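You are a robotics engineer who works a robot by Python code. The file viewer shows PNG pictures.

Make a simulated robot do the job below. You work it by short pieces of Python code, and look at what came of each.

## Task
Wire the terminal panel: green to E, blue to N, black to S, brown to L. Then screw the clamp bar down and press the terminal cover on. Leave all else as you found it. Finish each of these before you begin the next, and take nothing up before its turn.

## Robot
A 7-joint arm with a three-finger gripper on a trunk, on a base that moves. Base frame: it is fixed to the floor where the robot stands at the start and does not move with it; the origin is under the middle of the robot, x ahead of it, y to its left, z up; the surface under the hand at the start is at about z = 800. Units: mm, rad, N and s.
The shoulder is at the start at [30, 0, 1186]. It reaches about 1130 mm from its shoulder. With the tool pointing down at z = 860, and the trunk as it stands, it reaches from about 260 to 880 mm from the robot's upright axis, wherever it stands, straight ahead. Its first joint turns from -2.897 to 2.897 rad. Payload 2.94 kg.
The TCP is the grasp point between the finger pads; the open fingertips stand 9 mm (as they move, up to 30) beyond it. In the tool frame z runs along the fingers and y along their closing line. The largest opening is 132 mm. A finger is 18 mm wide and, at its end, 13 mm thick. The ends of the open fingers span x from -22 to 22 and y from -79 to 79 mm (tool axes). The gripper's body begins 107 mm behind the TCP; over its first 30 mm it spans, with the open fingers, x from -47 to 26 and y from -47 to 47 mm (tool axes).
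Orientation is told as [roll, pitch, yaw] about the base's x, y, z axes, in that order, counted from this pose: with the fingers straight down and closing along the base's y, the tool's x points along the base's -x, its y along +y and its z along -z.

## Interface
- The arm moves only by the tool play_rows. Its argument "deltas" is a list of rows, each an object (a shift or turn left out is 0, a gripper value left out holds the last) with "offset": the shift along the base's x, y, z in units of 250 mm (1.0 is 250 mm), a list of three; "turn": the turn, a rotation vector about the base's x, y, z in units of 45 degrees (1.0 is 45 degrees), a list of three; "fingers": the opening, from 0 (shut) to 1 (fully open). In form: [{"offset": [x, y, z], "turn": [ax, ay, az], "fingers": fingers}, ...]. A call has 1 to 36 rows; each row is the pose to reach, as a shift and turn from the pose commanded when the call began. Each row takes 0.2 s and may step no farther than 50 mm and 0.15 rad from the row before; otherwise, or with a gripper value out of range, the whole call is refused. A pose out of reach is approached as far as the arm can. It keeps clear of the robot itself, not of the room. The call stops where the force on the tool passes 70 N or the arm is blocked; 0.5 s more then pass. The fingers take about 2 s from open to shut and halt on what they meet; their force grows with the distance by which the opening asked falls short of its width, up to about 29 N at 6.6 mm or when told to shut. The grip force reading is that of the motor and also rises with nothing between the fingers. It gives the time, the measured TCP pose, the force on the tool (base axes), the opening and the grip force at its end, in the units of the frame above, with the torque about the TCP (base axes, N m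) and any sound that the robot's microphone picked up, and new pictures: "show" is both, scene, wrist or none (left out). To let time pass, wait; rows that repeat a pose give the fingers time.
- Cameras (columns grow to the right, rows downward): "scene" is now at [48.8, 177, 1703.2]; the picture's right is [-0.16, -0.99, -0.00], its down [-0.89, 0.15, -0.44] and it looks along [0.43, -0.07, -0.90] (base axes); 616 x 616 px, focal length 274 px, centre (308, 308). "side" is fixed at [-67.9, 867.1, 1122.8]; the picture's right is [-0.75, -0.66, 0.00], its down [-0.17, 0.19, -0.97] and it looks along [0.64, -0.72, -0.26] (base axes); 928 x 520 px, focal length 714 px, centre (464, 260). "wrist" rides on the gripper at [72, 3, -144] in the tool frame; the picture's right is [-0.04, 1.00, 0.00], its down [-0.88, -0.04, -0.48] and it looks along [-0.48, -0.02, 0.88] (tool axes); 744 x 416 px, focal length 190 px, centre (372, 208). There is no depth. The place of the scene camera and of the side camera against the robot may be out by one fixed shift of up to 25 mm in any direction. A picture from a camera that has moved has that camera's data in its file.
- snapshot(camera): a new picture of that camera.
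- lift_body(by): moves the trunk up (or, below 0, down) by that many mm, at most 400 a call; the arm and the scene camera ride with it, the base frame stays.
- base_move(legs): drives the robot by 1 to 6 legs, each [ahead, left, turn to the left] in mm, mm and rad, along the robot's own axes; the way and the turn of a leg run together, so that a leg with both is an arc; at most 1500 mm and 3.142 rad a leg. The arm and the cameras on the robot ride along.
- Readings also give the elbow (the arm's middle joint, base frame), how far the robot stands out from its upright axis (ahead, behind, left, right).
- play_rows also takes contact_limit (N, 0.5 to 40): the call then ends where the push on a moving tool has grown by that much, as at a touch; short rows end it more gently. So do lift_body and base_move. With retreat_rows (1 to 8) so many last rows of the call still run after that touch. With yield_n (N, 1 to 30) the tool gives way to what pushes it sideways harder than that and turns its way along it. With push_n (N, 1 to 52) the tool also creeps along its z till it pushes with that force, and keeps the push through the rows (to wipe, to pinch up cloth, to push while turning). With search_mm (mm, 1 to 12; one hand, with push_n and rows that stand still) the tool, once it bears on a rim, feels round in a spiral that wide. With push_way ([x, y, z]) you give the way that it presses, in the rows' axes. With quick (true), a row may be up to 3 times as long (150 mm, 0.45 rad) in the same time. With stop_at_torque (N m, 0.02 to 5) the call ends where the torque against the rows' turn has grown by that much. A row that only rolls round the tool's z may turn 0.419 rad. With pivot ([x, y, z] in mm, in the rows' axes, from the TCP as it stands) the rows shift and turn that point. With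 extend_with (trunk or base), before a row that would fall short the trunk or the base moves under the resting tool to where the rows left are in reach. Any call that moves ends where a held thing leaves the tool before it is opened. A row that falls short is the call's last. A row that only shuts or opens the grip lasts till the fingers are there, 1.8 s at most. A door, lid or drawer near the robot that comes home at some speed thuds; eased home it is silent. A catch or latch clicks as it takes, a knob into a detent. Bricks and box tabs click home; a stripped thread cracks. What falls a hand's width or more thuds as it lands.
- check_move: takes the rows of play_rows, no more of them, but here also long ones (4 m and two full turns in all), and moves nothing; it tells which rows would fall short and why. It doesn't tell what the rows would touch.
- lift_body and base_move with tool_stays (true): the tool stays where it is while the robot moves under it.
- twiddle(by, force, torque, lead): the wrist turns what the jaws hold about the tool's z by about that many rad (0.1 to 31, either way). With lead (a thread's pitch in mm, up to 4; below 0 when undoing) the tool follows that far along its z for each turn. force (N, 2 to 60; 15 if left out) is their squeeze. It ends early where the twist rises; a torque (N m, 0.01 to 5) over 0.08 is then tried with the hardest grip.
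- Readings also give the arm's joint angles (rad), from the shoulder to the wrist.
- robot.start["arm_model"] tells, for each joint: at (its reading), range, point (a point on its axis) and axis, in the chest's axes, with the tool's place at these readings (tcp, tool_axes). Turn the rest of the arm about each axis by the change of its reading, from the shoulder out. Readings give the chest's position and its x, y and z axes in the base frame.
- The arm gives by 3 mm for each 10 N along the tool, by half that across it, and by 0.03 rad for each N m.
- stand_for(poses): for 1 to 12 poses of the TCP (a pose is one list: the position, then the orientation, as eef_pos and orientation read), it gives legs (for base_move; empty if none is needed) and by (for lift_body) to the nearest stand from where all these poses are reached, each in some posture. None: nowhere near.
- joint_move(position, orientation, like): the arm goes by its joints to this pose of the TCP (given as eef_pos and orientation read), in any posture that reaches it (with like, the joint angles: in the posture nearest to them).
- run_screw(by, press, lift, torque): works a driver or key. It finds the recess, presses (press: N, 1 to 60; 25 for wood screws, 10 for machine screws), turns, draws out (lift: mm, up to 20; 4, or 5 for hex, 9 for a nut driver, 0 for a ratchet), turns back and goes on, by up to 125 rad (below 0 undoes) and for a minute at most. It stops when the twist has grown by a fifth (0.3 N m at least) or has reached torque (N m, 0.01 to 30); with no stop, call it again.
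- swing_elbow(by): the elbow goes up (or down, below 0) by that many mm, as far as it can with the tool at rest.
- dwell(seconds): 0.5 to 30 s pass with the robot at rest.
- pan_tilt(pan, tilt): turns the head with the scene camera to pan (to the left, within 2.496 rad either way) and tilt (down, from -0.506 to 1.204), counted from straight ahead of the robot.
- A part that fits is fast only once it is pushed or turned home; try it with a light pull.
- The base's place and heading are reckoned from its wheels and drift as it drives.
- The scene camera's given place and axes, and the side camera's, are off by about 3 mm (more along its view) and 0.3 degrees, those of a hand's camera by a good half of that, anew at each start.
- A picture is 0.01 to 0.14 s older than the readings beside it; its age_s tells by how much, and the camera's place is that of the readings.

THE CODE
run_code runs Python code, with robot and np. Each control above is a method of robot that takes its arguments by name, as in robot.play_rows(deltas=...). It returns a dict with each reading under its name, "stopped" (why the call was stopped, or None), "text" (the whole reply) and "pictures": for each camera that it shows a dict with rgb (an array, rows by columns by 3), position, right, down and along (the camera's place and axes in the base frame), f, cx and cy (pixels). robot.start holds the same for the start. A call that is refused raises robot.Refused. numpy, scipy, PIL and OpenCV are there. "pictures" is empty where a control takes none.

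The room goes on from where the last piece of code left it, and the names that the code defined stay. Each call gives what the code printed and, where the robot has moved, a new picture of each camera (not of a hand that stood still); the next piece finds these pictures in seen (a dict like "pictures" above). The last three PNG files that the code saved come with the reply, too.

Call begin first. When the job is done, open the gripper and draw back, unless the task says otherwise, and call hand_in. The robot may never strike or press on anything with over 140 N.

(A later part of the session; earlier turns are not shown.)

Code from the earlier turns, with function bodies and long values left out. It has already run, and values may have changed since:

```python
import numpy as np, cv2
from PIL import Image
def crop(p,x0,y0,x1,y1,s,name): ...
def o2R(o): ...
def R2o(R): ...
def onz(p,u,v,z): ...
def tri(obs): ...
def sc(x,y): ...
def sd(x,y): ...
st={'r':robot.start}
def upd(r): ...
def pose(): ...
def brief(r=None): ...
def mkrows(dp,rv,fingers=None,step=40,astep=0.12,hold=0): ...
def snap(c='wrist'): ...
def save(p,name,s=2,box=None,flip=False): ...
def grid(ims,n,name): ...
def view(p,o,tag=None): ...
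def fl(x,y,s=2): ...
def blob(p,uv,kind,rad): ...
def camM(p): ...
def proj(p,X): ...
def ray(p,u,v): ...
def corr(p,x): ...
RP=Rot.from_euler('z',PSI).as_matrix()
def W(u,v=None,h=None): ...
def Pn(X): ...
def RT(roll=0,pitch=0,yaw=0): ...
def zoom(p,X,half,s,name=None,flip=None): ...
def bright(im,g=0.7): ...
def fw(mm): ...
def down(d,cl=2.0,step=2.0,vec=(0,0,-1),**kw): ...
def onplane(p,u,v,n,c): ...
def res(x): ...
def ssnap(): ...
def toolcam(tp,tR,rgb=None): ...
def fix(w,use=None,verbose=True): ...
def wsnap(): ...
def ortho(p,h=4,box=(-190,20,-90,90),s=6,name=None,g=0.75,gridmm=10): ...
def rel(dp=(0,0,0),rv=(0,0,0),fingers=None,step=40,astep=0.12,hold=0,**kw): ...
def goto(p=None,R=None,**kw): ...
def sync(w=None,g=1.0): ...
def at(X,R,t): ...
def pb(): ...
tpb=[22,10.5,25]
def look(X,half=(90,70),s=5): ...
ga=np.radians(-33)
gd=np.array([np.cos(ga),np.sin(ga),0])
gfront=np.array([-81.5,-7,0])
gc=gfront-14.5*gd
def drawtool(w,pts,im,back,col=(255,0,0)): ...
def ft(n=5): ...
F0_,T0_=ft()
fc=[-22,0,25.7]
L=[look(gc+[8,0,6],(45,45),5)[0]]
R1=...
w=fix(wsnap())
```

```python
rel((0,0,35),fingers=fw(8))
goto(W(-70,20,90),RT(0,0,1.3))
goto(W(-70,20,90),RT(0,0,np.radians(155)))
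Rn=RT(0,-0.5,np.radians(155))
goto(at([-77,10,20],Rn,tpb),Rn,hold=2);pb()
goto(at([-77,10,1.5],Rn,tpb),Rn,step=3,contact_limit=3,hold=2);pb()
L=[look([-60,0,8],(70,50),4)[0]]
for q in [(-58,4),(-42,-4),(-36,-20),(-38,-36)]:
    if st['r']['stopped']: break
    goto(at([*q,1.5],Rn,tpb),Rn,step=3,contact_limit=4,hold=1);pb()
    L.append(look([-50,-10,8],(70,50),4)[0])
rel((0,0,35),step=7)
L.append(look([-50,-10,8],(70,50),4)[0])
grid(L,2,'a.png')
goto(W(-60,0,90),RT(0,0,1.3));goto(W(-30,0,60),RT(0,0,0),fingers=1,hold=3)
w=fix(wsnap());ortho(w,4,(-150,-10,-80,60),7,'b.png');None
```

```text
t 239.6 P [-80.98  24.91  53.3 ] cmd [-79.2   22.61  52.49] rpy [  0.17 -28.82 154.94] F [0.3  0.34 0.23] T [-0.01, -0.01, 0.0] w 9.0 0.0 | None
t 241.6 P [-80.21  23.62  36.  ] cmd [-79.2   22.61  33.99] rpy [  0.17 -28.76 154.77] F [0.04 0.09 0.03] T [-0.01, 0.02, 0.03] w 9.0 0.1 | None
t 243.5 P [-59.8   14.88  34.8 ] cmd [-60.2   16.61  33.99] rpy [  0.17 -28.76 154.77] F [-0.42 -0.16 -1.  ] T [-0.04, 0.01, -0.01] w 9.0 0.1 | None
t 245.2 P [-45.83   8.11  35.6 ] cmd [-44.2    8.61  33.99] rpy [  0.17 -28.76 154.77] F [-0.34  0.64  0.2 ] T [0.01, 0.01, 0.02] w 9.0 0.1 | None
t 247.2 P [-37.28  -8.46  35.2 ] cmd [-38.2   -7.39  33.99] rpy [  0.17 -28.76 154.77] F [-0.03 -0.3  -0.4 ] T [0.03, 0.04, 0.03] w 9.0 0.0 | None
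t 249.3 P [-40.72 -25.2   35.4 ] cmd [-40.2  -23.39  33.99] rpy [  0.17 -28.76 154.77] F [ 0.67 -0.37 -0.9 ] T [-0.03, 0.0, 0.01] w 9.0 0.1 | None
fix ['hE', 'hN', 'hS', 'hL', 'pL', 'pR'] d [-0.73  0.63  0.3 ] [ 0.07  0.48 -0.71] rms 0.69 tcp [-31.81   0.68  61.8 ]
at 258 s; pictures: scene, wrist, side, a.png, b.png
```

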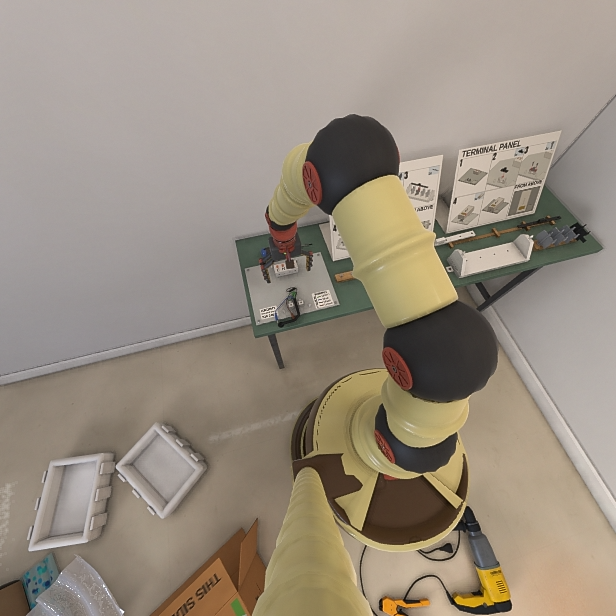

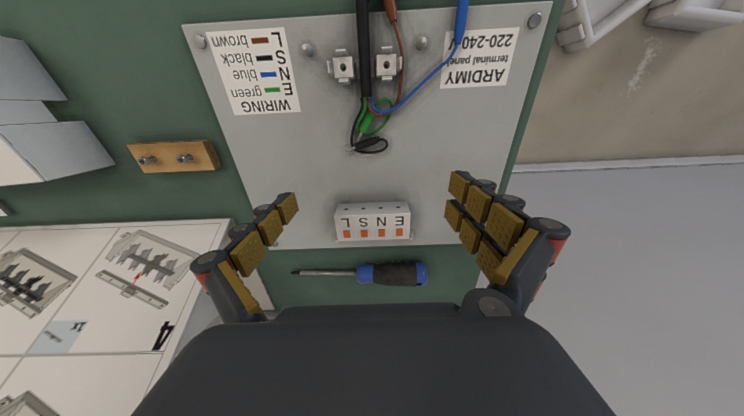

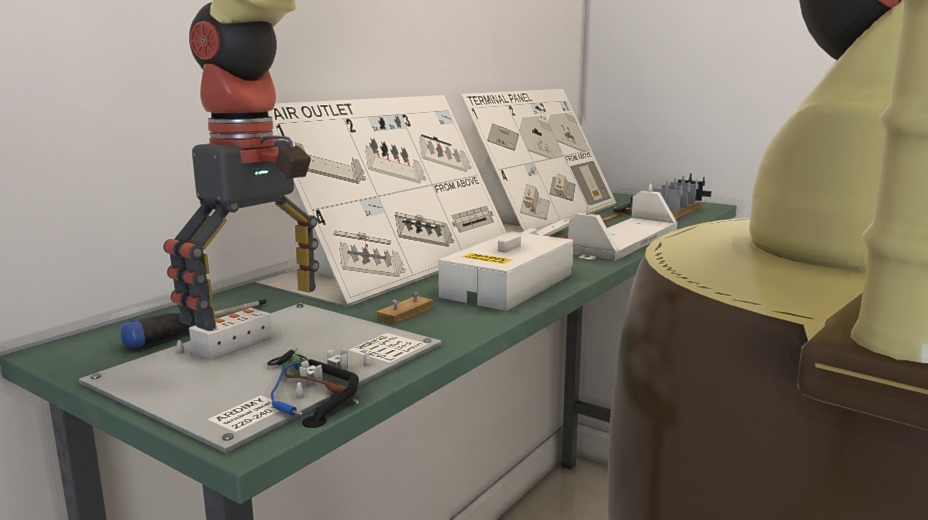

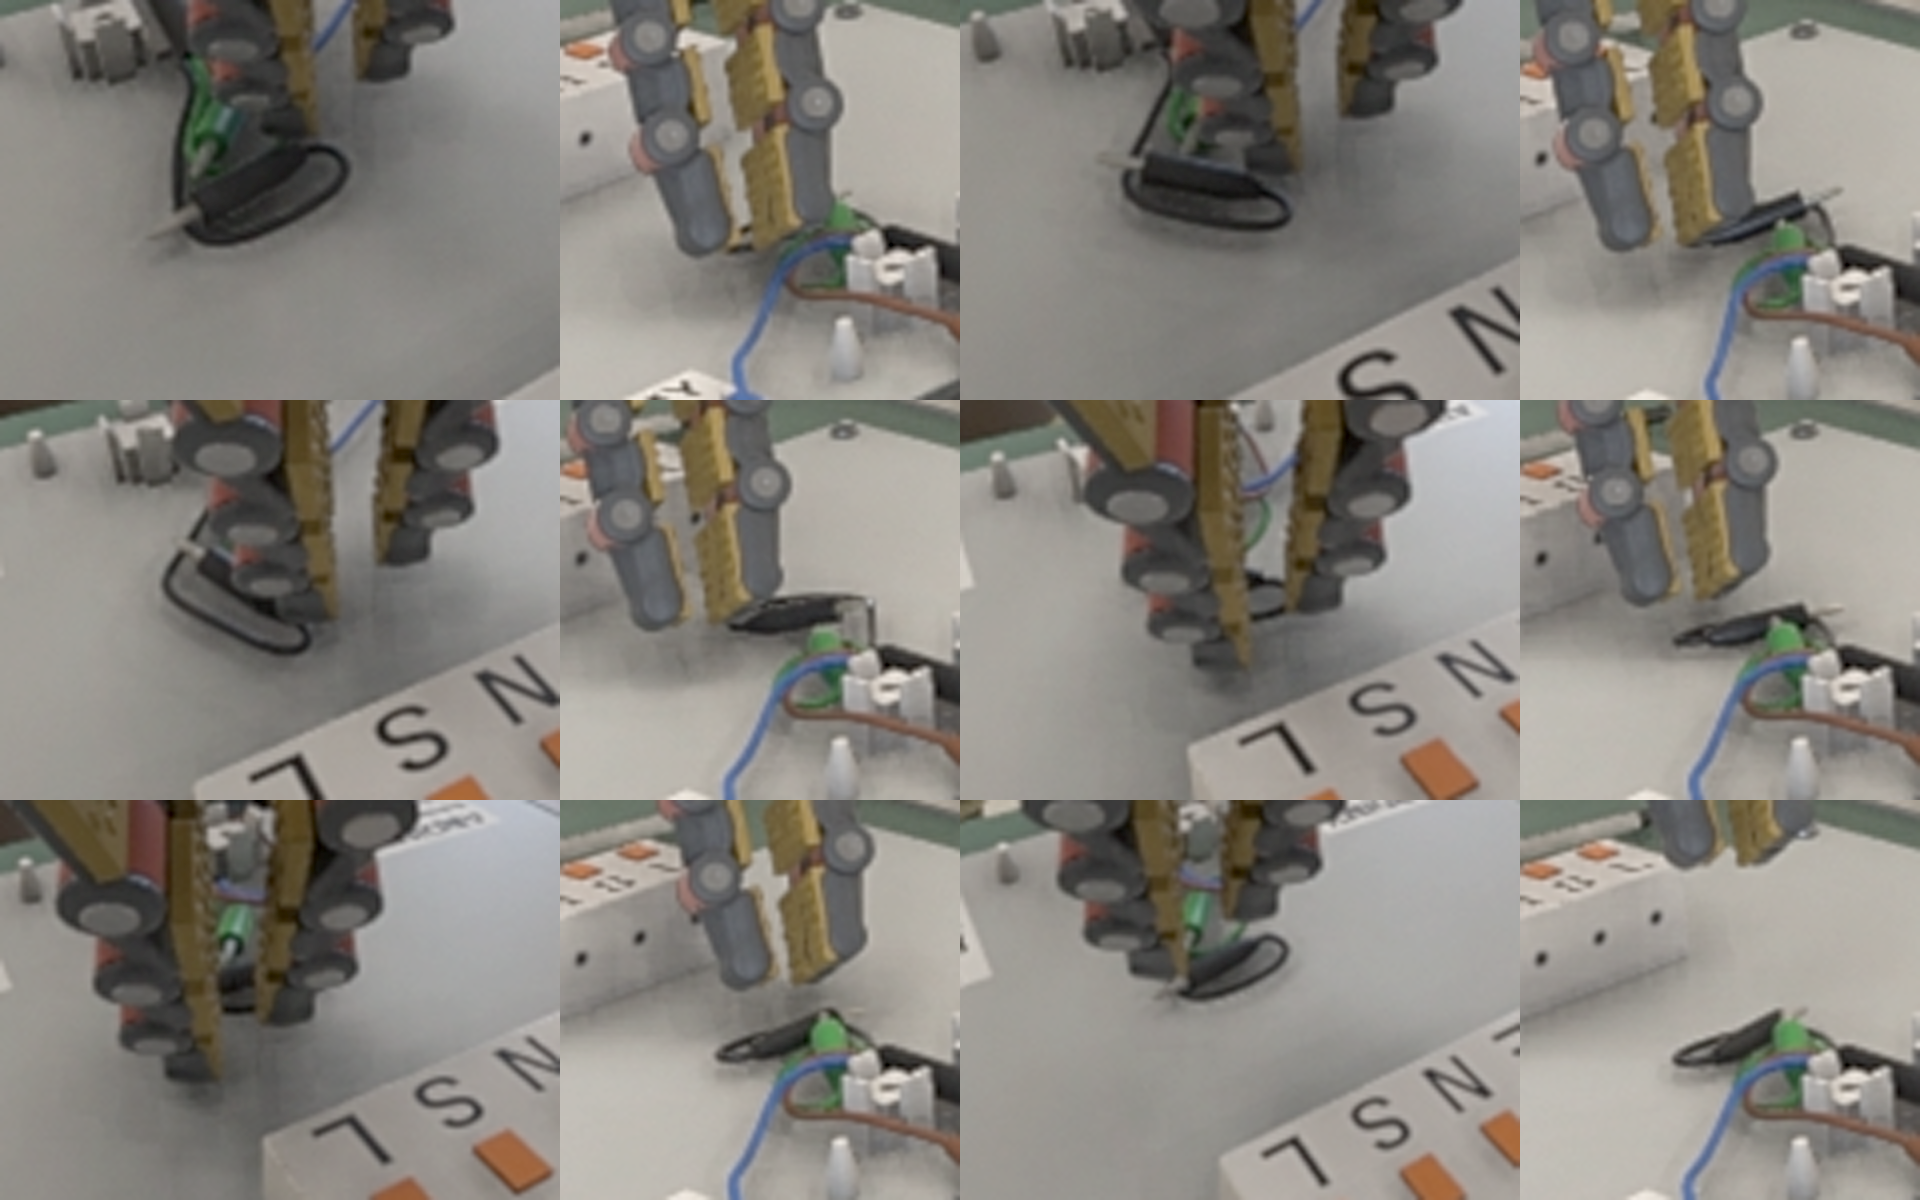

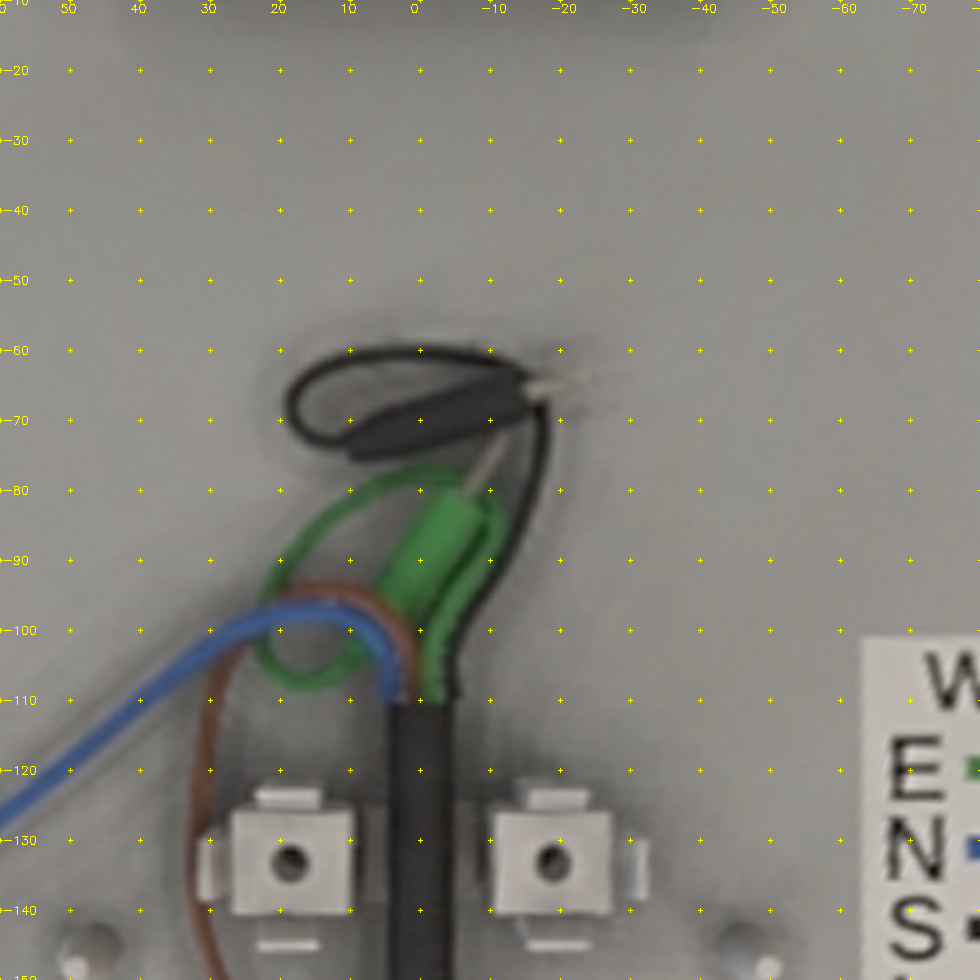

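```python
def settle(target,R,n=2,tol=0.8,**kw):
    """go, then correct by the measured error"""
    r=goto(target,R,hold=2,**kw)
    for i in range(n):
        if r['stopped']: break
        e=np.array(target)-pose()[0]
        if np.linalg.norm(e)<tol: break
        r=rel(e*0.8,hold=2,**{k:v for k,v in kw.items() if k in('contact_limit',)})
    return r
gfront=np.array([-81.3,-6.5,0])
R1=RT(0,np.radians(40),ga)
goto(at(gfront-9*gd+[0,0,40],R1,fc),R1,fingers=fw(13),hold=4)
goto(at(gfront-9*gd+[0,0,14],R1,fc),R1,step=5,hold=2);pb()
L=[]
for a,h,th in [(-9,3.5,40),(0,3.5,33),(8,3.5,22),(15,3.5,12),(20,3,0)]:
    R1=RT(0,np.radians(th),ga)
    goto(at(gfront+a*gd+[0,0,h],R1,fc),R1,step=2,astep=0.03,contact_limit=3.5,hold=2);pb()
    p,R=pose();print('   corner',Pn(p+R@fc))
    L.append(look(gc+[12,-6,6],(45,45),5)[0])
    if st['r']['stopped']: break
grid(L,2,'a.png')
```

```text
t 265.9 P [-89.45  -1.56  50.  ] cmd [-89.13  -1.42  47.83] rpy [ -0.06  40.22 -32.95] F [ 0.26 -0.37  0.05] T [0.0, -0.02, -0.03] w 12.2 0.0 | None
t 267.7 P [-88.14  -0.59  37.8 ] cmd [-89.13  -1.42  37.33] rpy [ -0.06  40.22 -32.95] F [ 0.12 -0.24  0.25] T [0.01, 0.01, 0.02] w 12.2 0.1 | None
   corner [-87.99  -0.72   3.97]
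t 269.5 P [-84.42  -4.39  39.3 ] cmd [-85.04  -4.07  37.04] rpy [ -0.34  33.   -33.23] F [ 0.02 -0.24  0.16] T [0.02, 0.0, 0.01] w 12.2 0.0 | None
   corner [-80.78  -6.96   5.76]
t 271.6 P [-84.88  -4.04  37.9 ] cmd [-83.62  -4.99  35.57] rpy [ -0.11  22.12 -33.12] F [ 0.3  -0.19 -0.54] T [0.0, 0.01, 0.01] w 12.2 0.0 | None
   corner [-75.94  -9.94   5.81]
t 273.5 P [-83.53  -5.59  34.1 ] cmd [-82.29  -5.86  33.21] rpy [ -0.17  12.32 -33.23] F [-0.1   0.27  0.17] T [0.01, -0.04, 0.02] w 12.2 0.0 | None
   corner [-70.18 -14.43   4.3 ]
t 275.7 P [-85.29  -6.01  32.4 ] cmd [-85.29  -6.01  32.4 ] rpy [  0.17   2.98 -33.12] F [ 0.23 -0.73  2.3 ] T [0.02, 0.0, 0.03] w 12.2 0.1 | stopped in row 8: the force on the tool changed by as much as was aske
   corner [-67.96 -17.22   5.59]
at 276 s; pictures: scene, wrist, side, a.png
```

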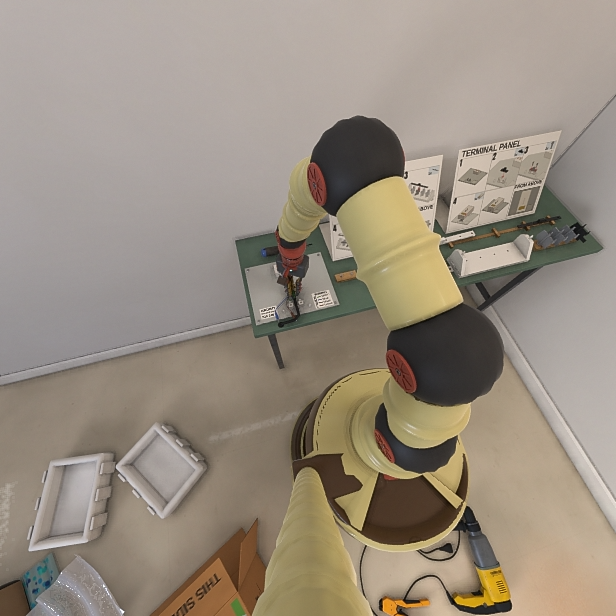

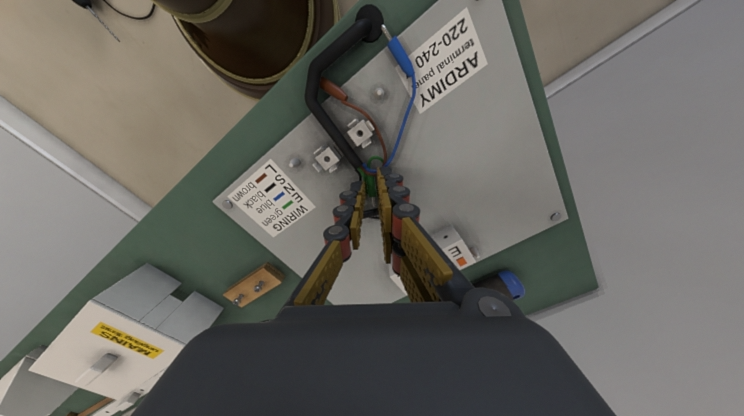

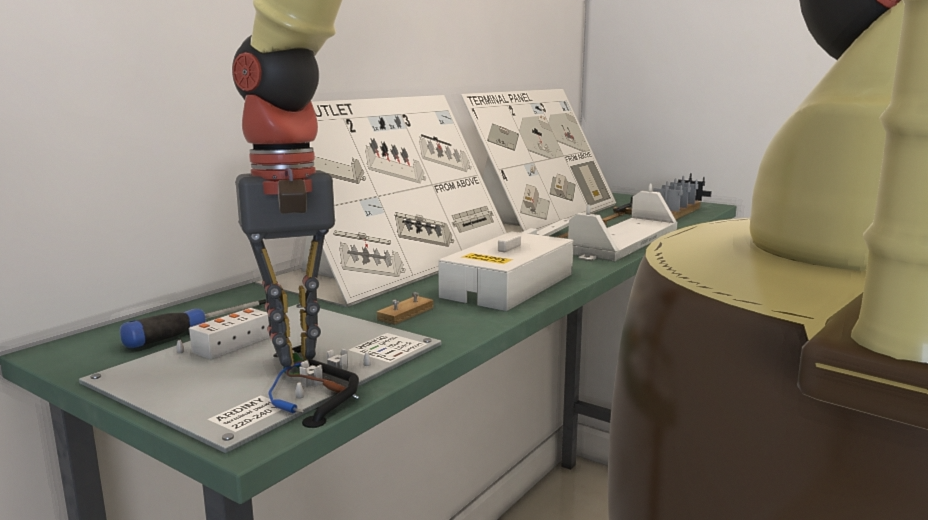

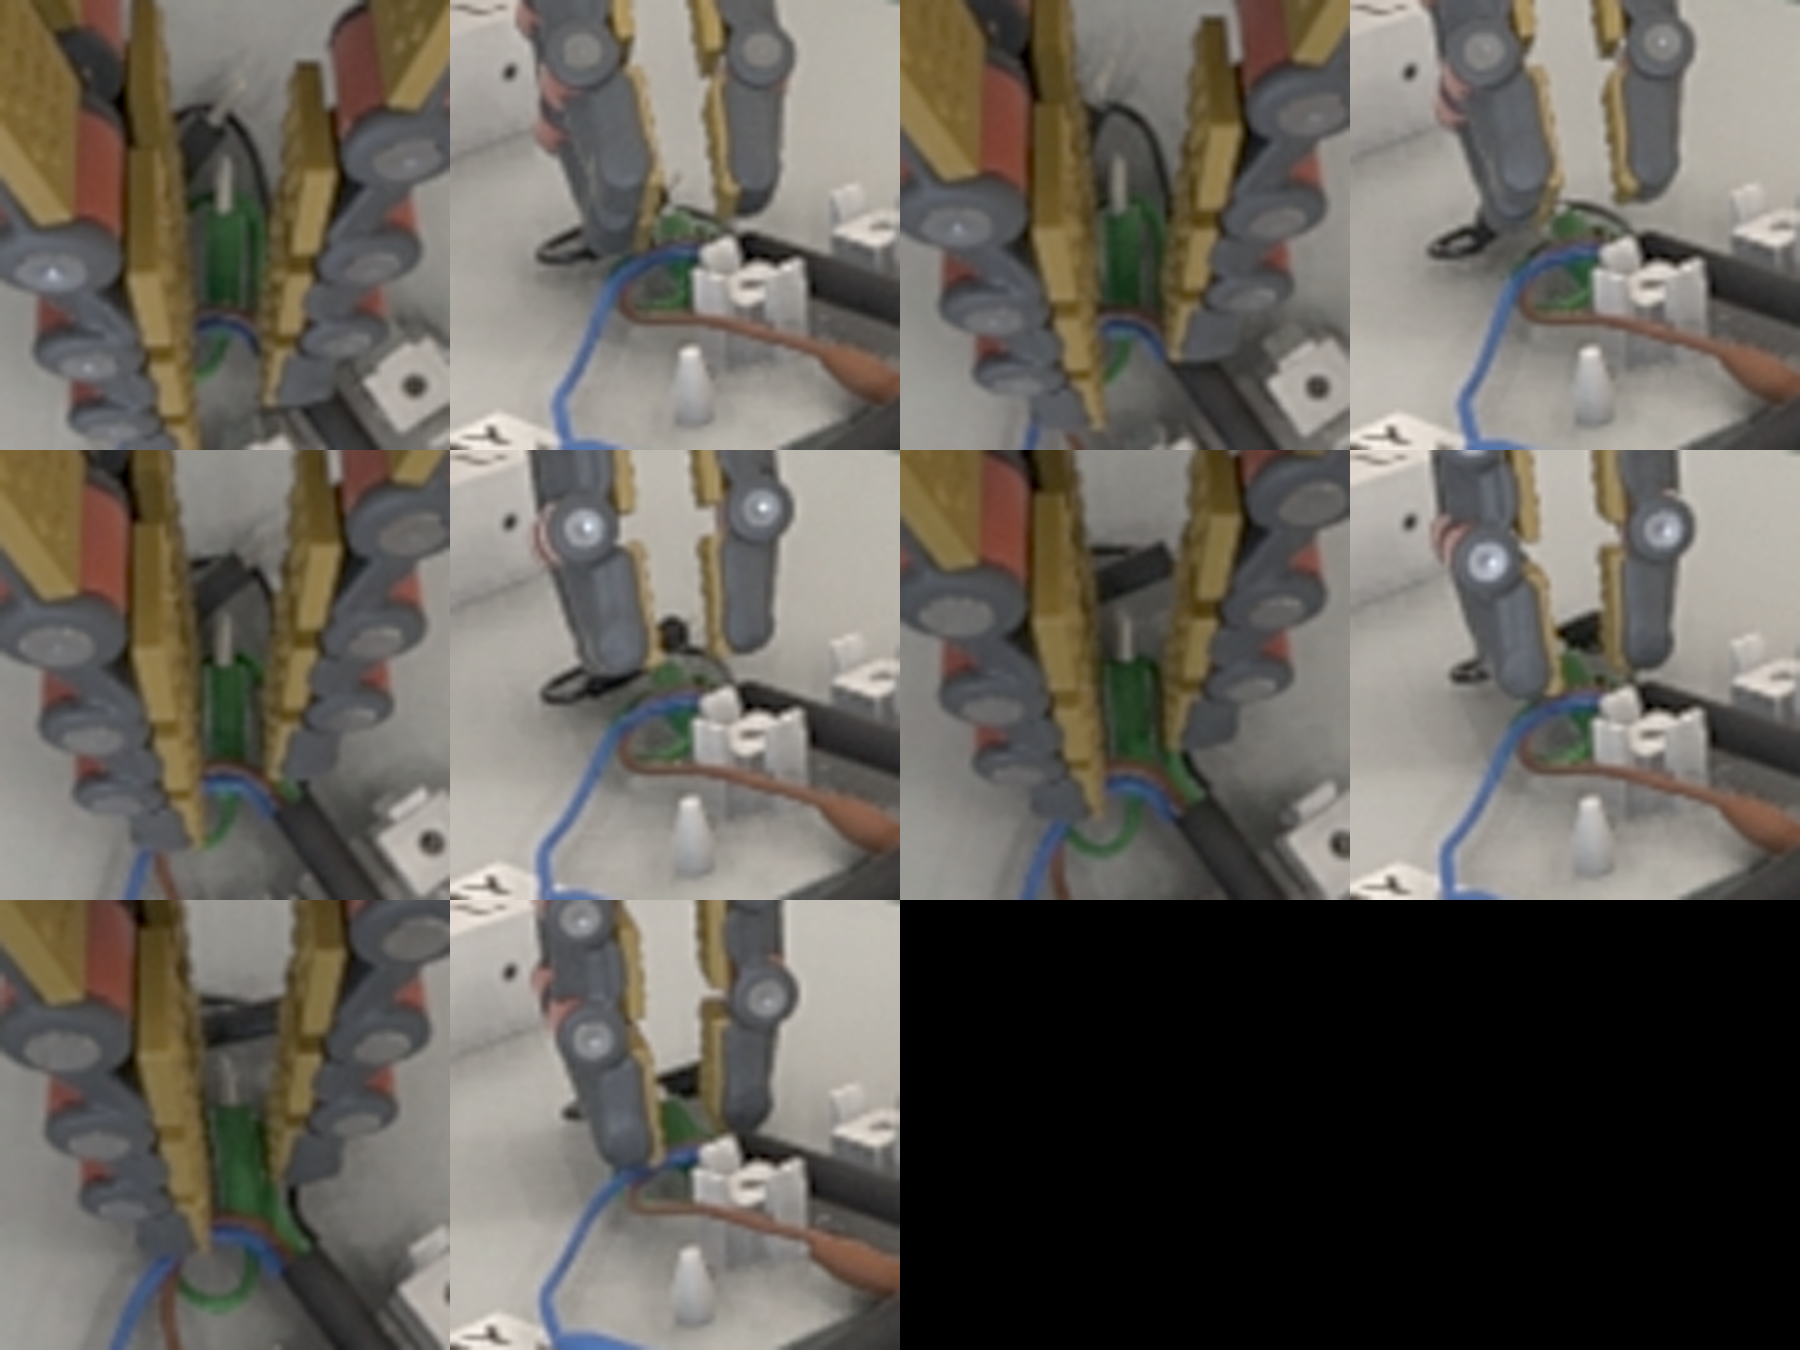

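```python
def contact(n=5,z=25.5):
    Fm,Tm=ft(n);R=pose()[1];f=R.T@Fm;t=R.T@Tm*1000
    if abs(f[2])>1: 
        y=(t[0]+z*f[1])/f[2];x=(z*f[0]-t[1])/f[2]
    else: x=y=np.nan
    print('P',Pn(pose()[0]),'Ftool',f,'Ttool',t,'contact x,y',round(x,1),round(y,1));return f
contact()
for i in range(3):
    rel((0,0,-1.2),hold=2)
    if contact()[2]<-6: break
Image.fromarray(look(gc+[12,-6,6],(45,45),9)[0]).save('a.png')
```

```text
P [-85.49  -5.99  32.4 ] Ftool [-0.55 -0.35 -1.1 ] Ttool [ -1.1    0.93 -14.07] contact x,y 13.5 9.2
P [-85.18  -5.02  30.5 ] Ftool [-0.16 -0.56 -2.52] Ttool [ 18.72  22.15 -11.09] contact x,y 10.4 -1.8
P [-84.54  -4.58  30.8 ] Ftool [ 0.1  -0.59 -3.36] Ttool [  5.86  58.09 -13.68] contact x,y 16.5 2.7
P [-84.64  -4.57  30.4 ] Ftool [ 0.05 -0.33 -3.85] Ttool [  5.69  60.83 -27.62] contact x,y 15.5 0.7
at 292 s; pictures: scene, wrist, side, a.png
```

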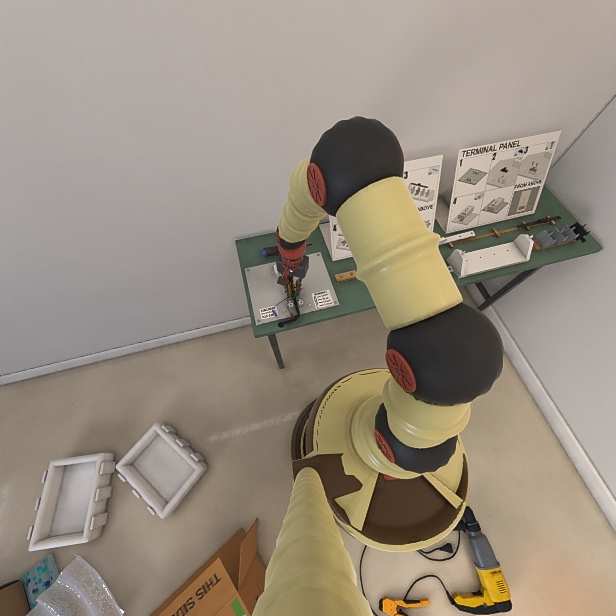

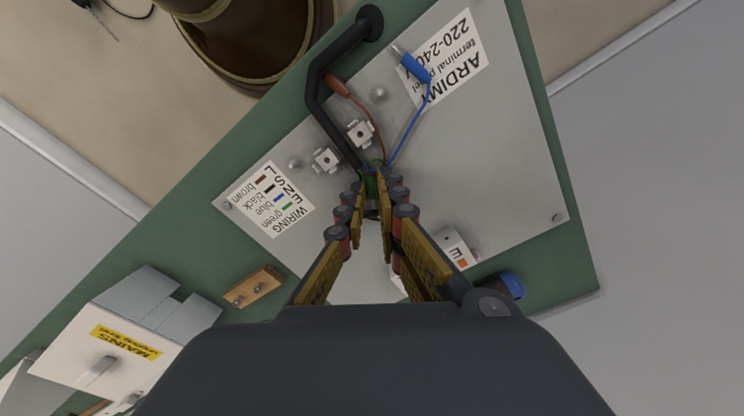

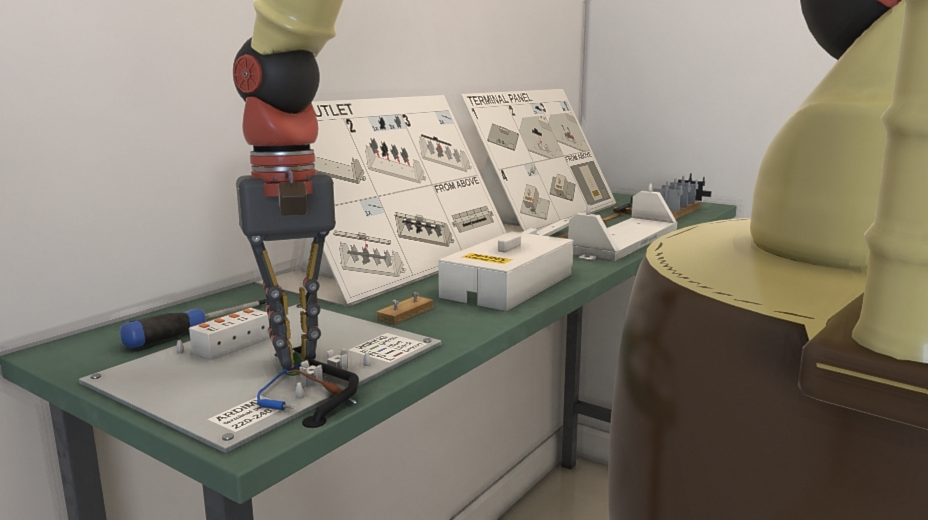

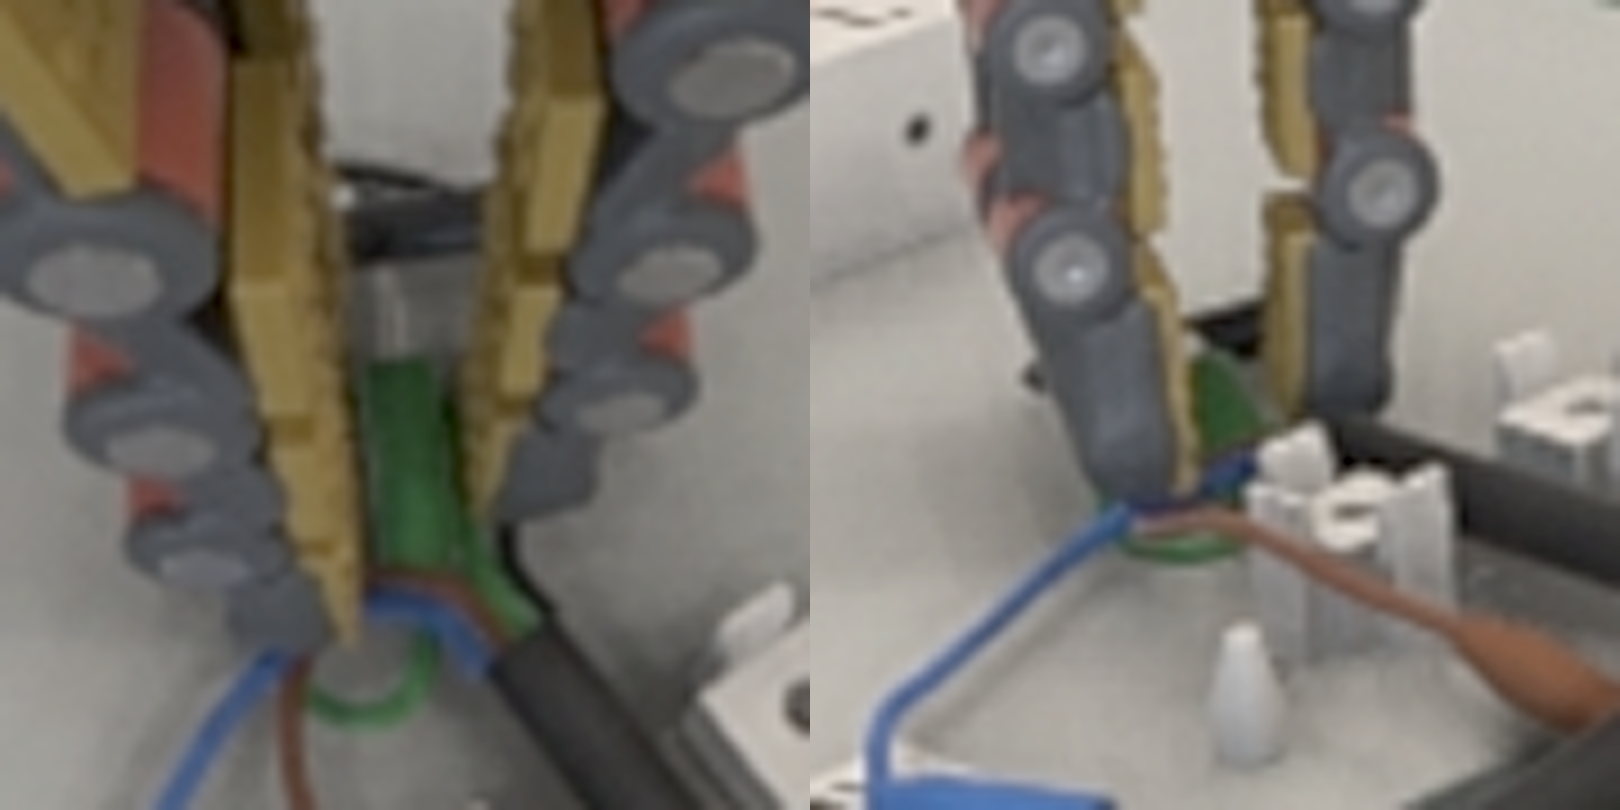

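```python
rel((0,0,-2.5),hold=2);contact(3)
rel(fingers=fw(3.5),hold=5);pb();contact(3)
Image.fromarray(look(gc+[12,-6,6],(45,45),9)[0]).save('a.png')
```

```text
P [-83.2   -6.23  28.4 ] Ftool [ 1.06 -0.81 -7.06] Ttool [-22.31 153.82  12.81] contact x,y 18.0 6.1
t 300.1 P [-83.46  -5.8   29.2 ] cmd [-85.29  -6.01  26.3 ] rpy [ -0.06   2.98 -33.52] F [-0.62  1.06  6.15] T [0.12, 0.08, -0.01] w 8.4 21.6 | None
P [-83.7   -6.18  29.2 ] Ftool [ 1.18  0.08 -5.84] Ttool [-26.34 130.14   1.94] contact x,y 17.1 4.2
at 302 s; pictures: scene, wrist, side, a.png
```

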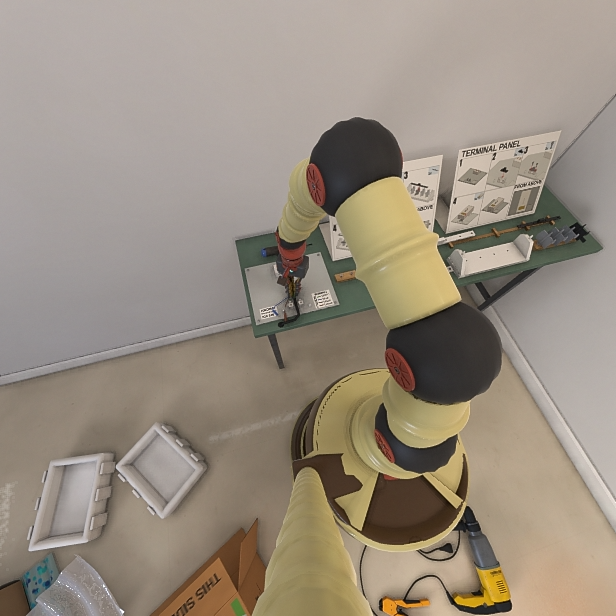

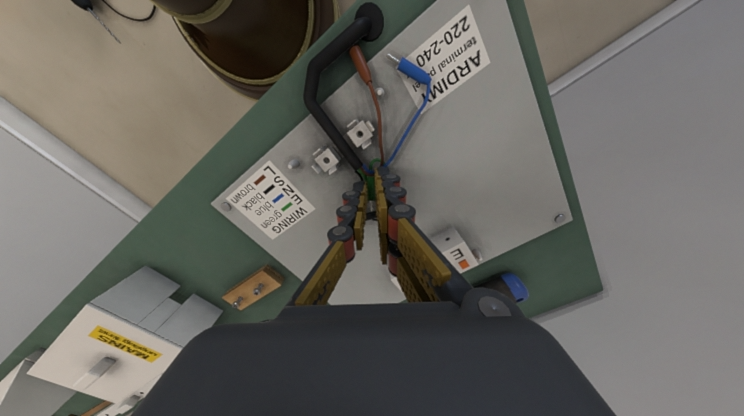

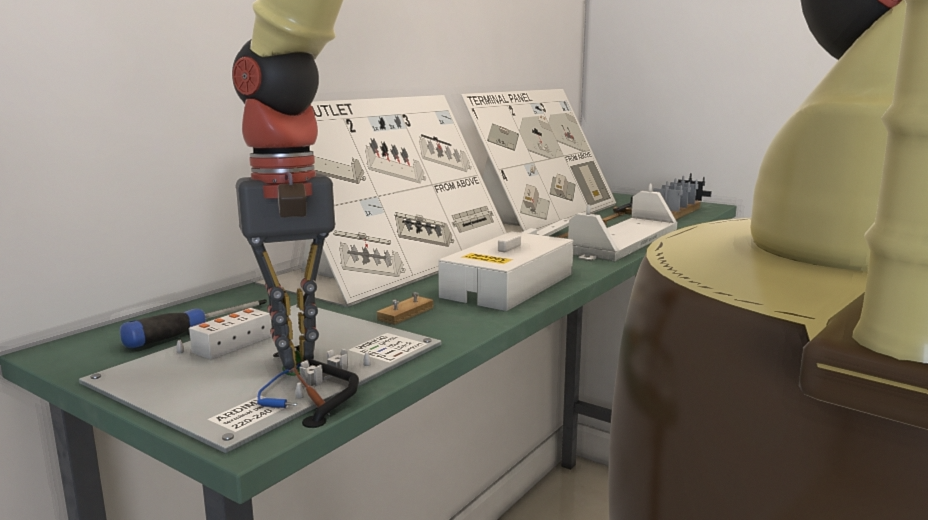

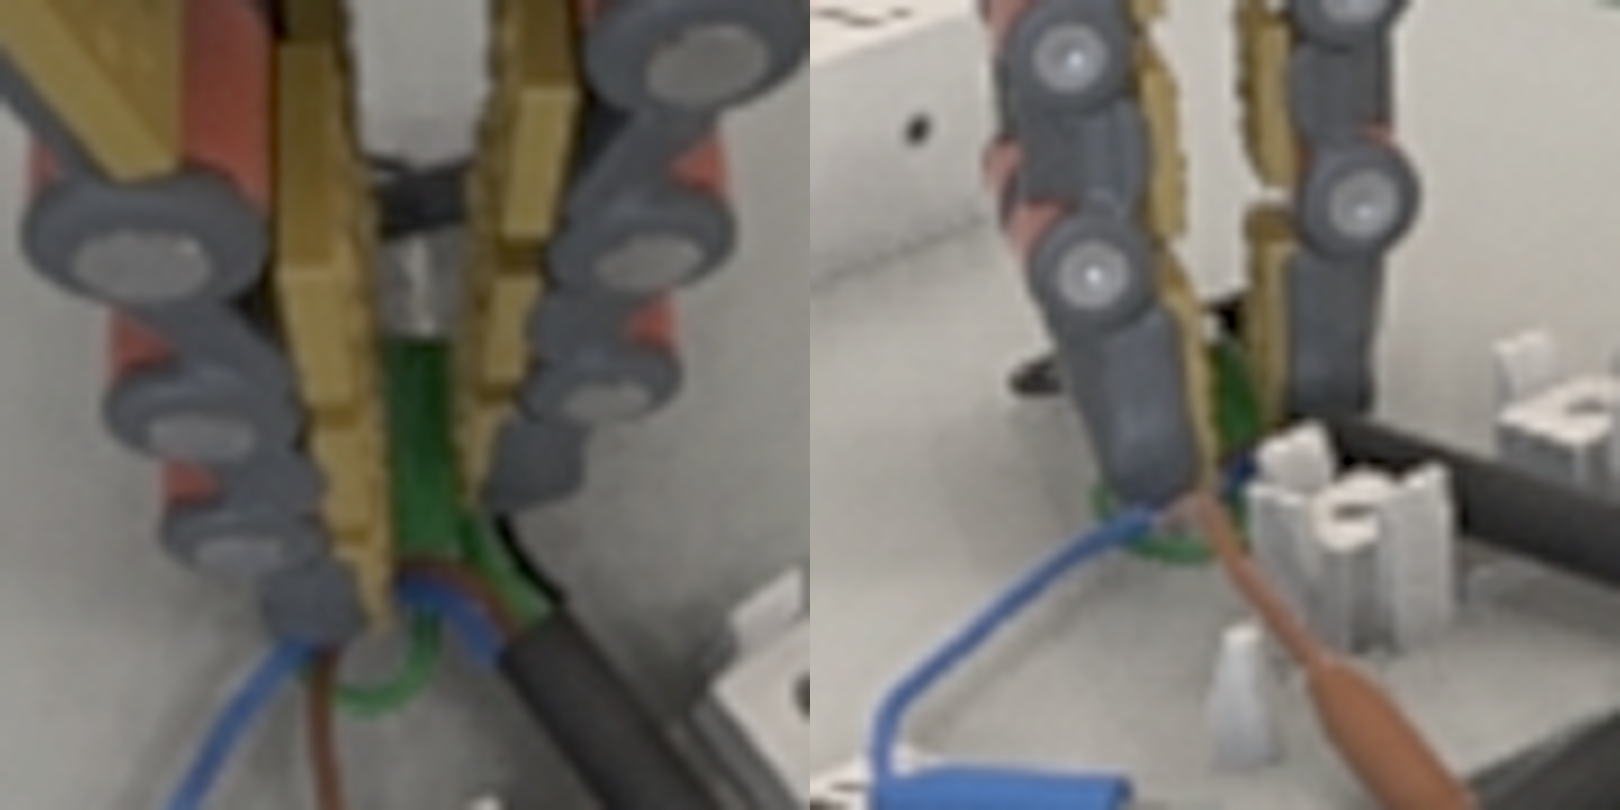

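```python
L=[]
rel((0,0,7),step=2,hold=2);pb()
L.append(look(gc+[12,-6,6],(50,45),5)[0])
rel(RP@(gd*10+[0,0,8]),step=3,hold=3);pb()
L.append(look(gc+[12,-6,6],(50,45),5)[0])
goto(W(-62,5,55),RT(0,0,np.radians(-20)),step=4,astep=0.05,hold=3);pb()
L.append(look([-70,5,16],(50,45),5)[0])
goto(W(-50,25,55),RT(0,0,0),step=4,astep=0.05,hold=3);pb()
L.append(look([-70,15,16],(50,45),5)[0])
grid(L,2,'a.png')
```

```text
t 306.7 P [-84.45  -5.7   32.8 ] cmd [-85.29  -6.01  33.3 ] rpy [ -0.06   2.87 -33.29] F [ 1.37 -0.31 -0.98] T [-0.02, -0.06, -0.02] w 8.4 21.2 | None
t 308.6 P [-75.48 -11.35  41.1 ] cmd [-76.9  -11.46  41.3 ] rpy [ -0.06   2.87 -33.29] F [-0.04 -0.13 -0.82] T [-0.02, -0.04, 0.0] w 8.4 21.5 | None
t 310.8 P [-61.95   5.75  52.6 ] cmd [-62.   5.  55.] rpy [ -0.06  -0.06 -20.17] F [-0.07 -0.    0.29] T [-0.01, 0.02, 0.01] w 8.4 21.8 | None
t 313.0 P [-48.71  26.9   53.4 ] cmd [-50.  25.  55.] rpy [-0.   -0.17 -0.23] F [0.1  0.1  0.03] T [0.01, -0.02, 0.01] w 8.4 21.5 | None
at 313 s; pictures: scene, wrist, side, a.png
```

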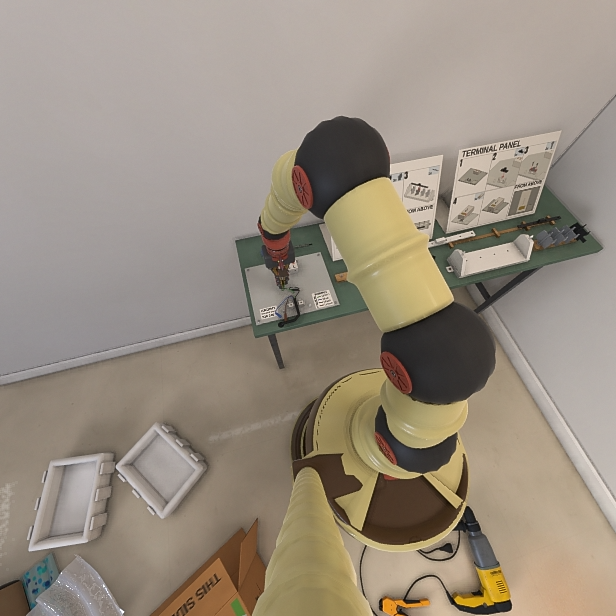

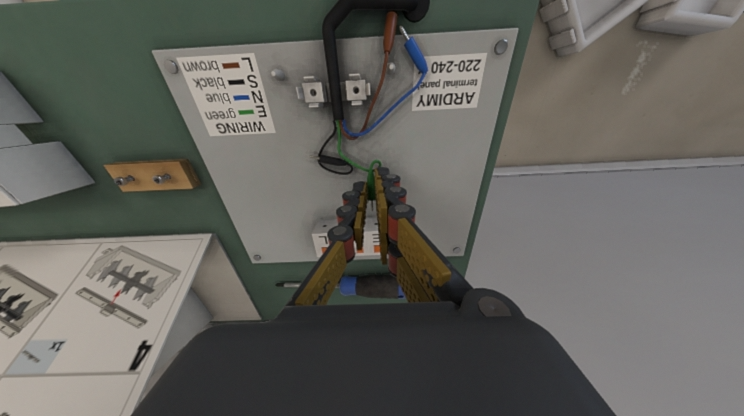

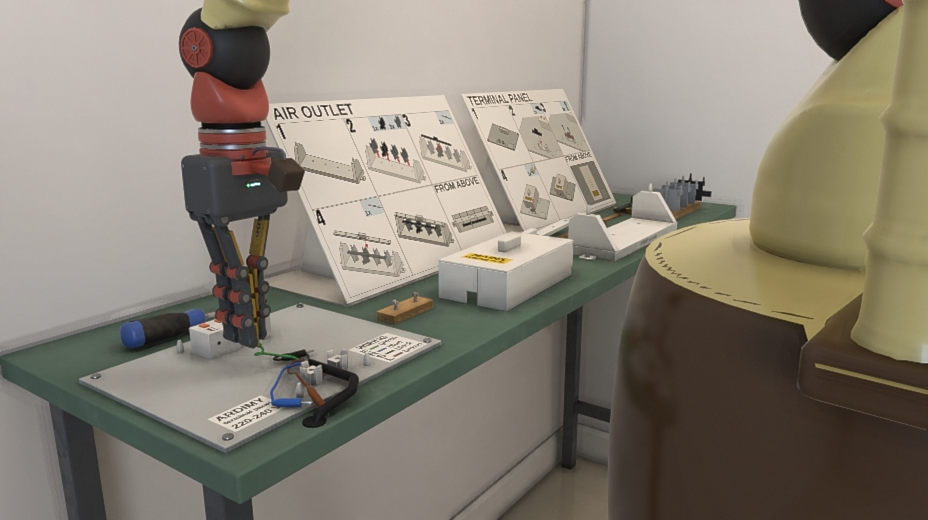

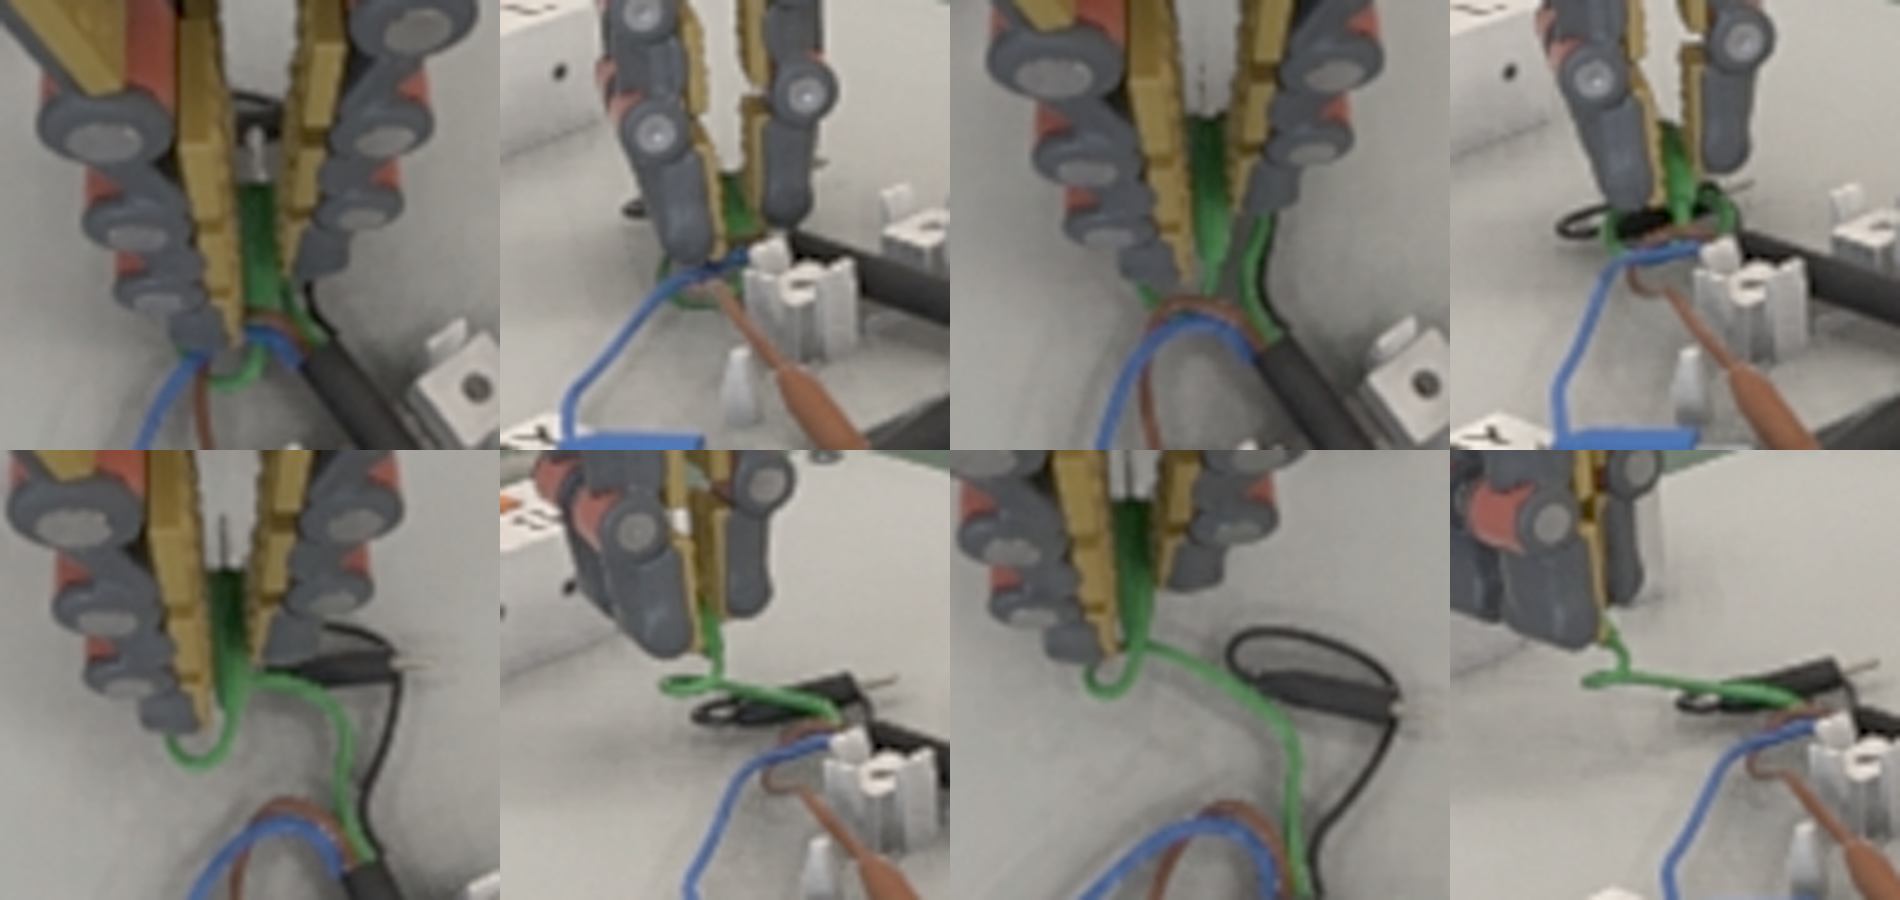

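```python
L=[]
w=wsnap();im,bk=zoom(w,w['tp']+[0,0,-22],(40,40),10,'b.png')
Rg=RT(0,0,ga)
goto(at([-83,-5,32],Rg,[0,0,25.5]),Rg,step=4,astep=0.05,hold=3);pb()
L.append(look([-90,5,14],(50,45),5)[0])
R1=RT(0,np.radians(10),ga)
goto(at([-84.5,-4,22],R1,[0,0,25.5]),R1,step=3,astep=0.05,hold=3,contact_limit=2.5);pb()
L.append(look([-90,5,14],(50,45),5)[0])
goto(at([-84.5,-4,16],R1,[0,0,25.5]),R1,step=2,astep=0.05,hold=3,contact_limit=2.5);pb()
L.append(look([-90,5,14],(50,45),5)[0])
grid(L,2,'a.png')
```

```text
t 320.2 P [-82.96  -5.85  56.7 ] cmd [-83.   -5.   57.5] rpy [ -0.34  -0.06 -32.89] F [-0.03  0.03  0.13] T [-0.01, 0.01, 0.04] w 8.4 21.1 | None
t 322.0 P [-79.93  -6.67  47.4 ] cmd [-80.79  -6.41  47.11] rpy [ -0.29   9.68 -32.95] F [-0.12  0.16  0.07] T [-0.01, 0.01, 0.03] w 8.4 21.4 | None
t 323.5 P [-79.04  -5.85  39.8 ] cmd [-80.79  -6.41  41.11] rpy [ -0.29   9.68 -32.95] F [ 0.06 -0.06 -0.21] T [0.02, -0.01, 0.0] w 8.4 21.2 | None
at 324 s; pictures: scene, wrist, side, b.png, a.png
```

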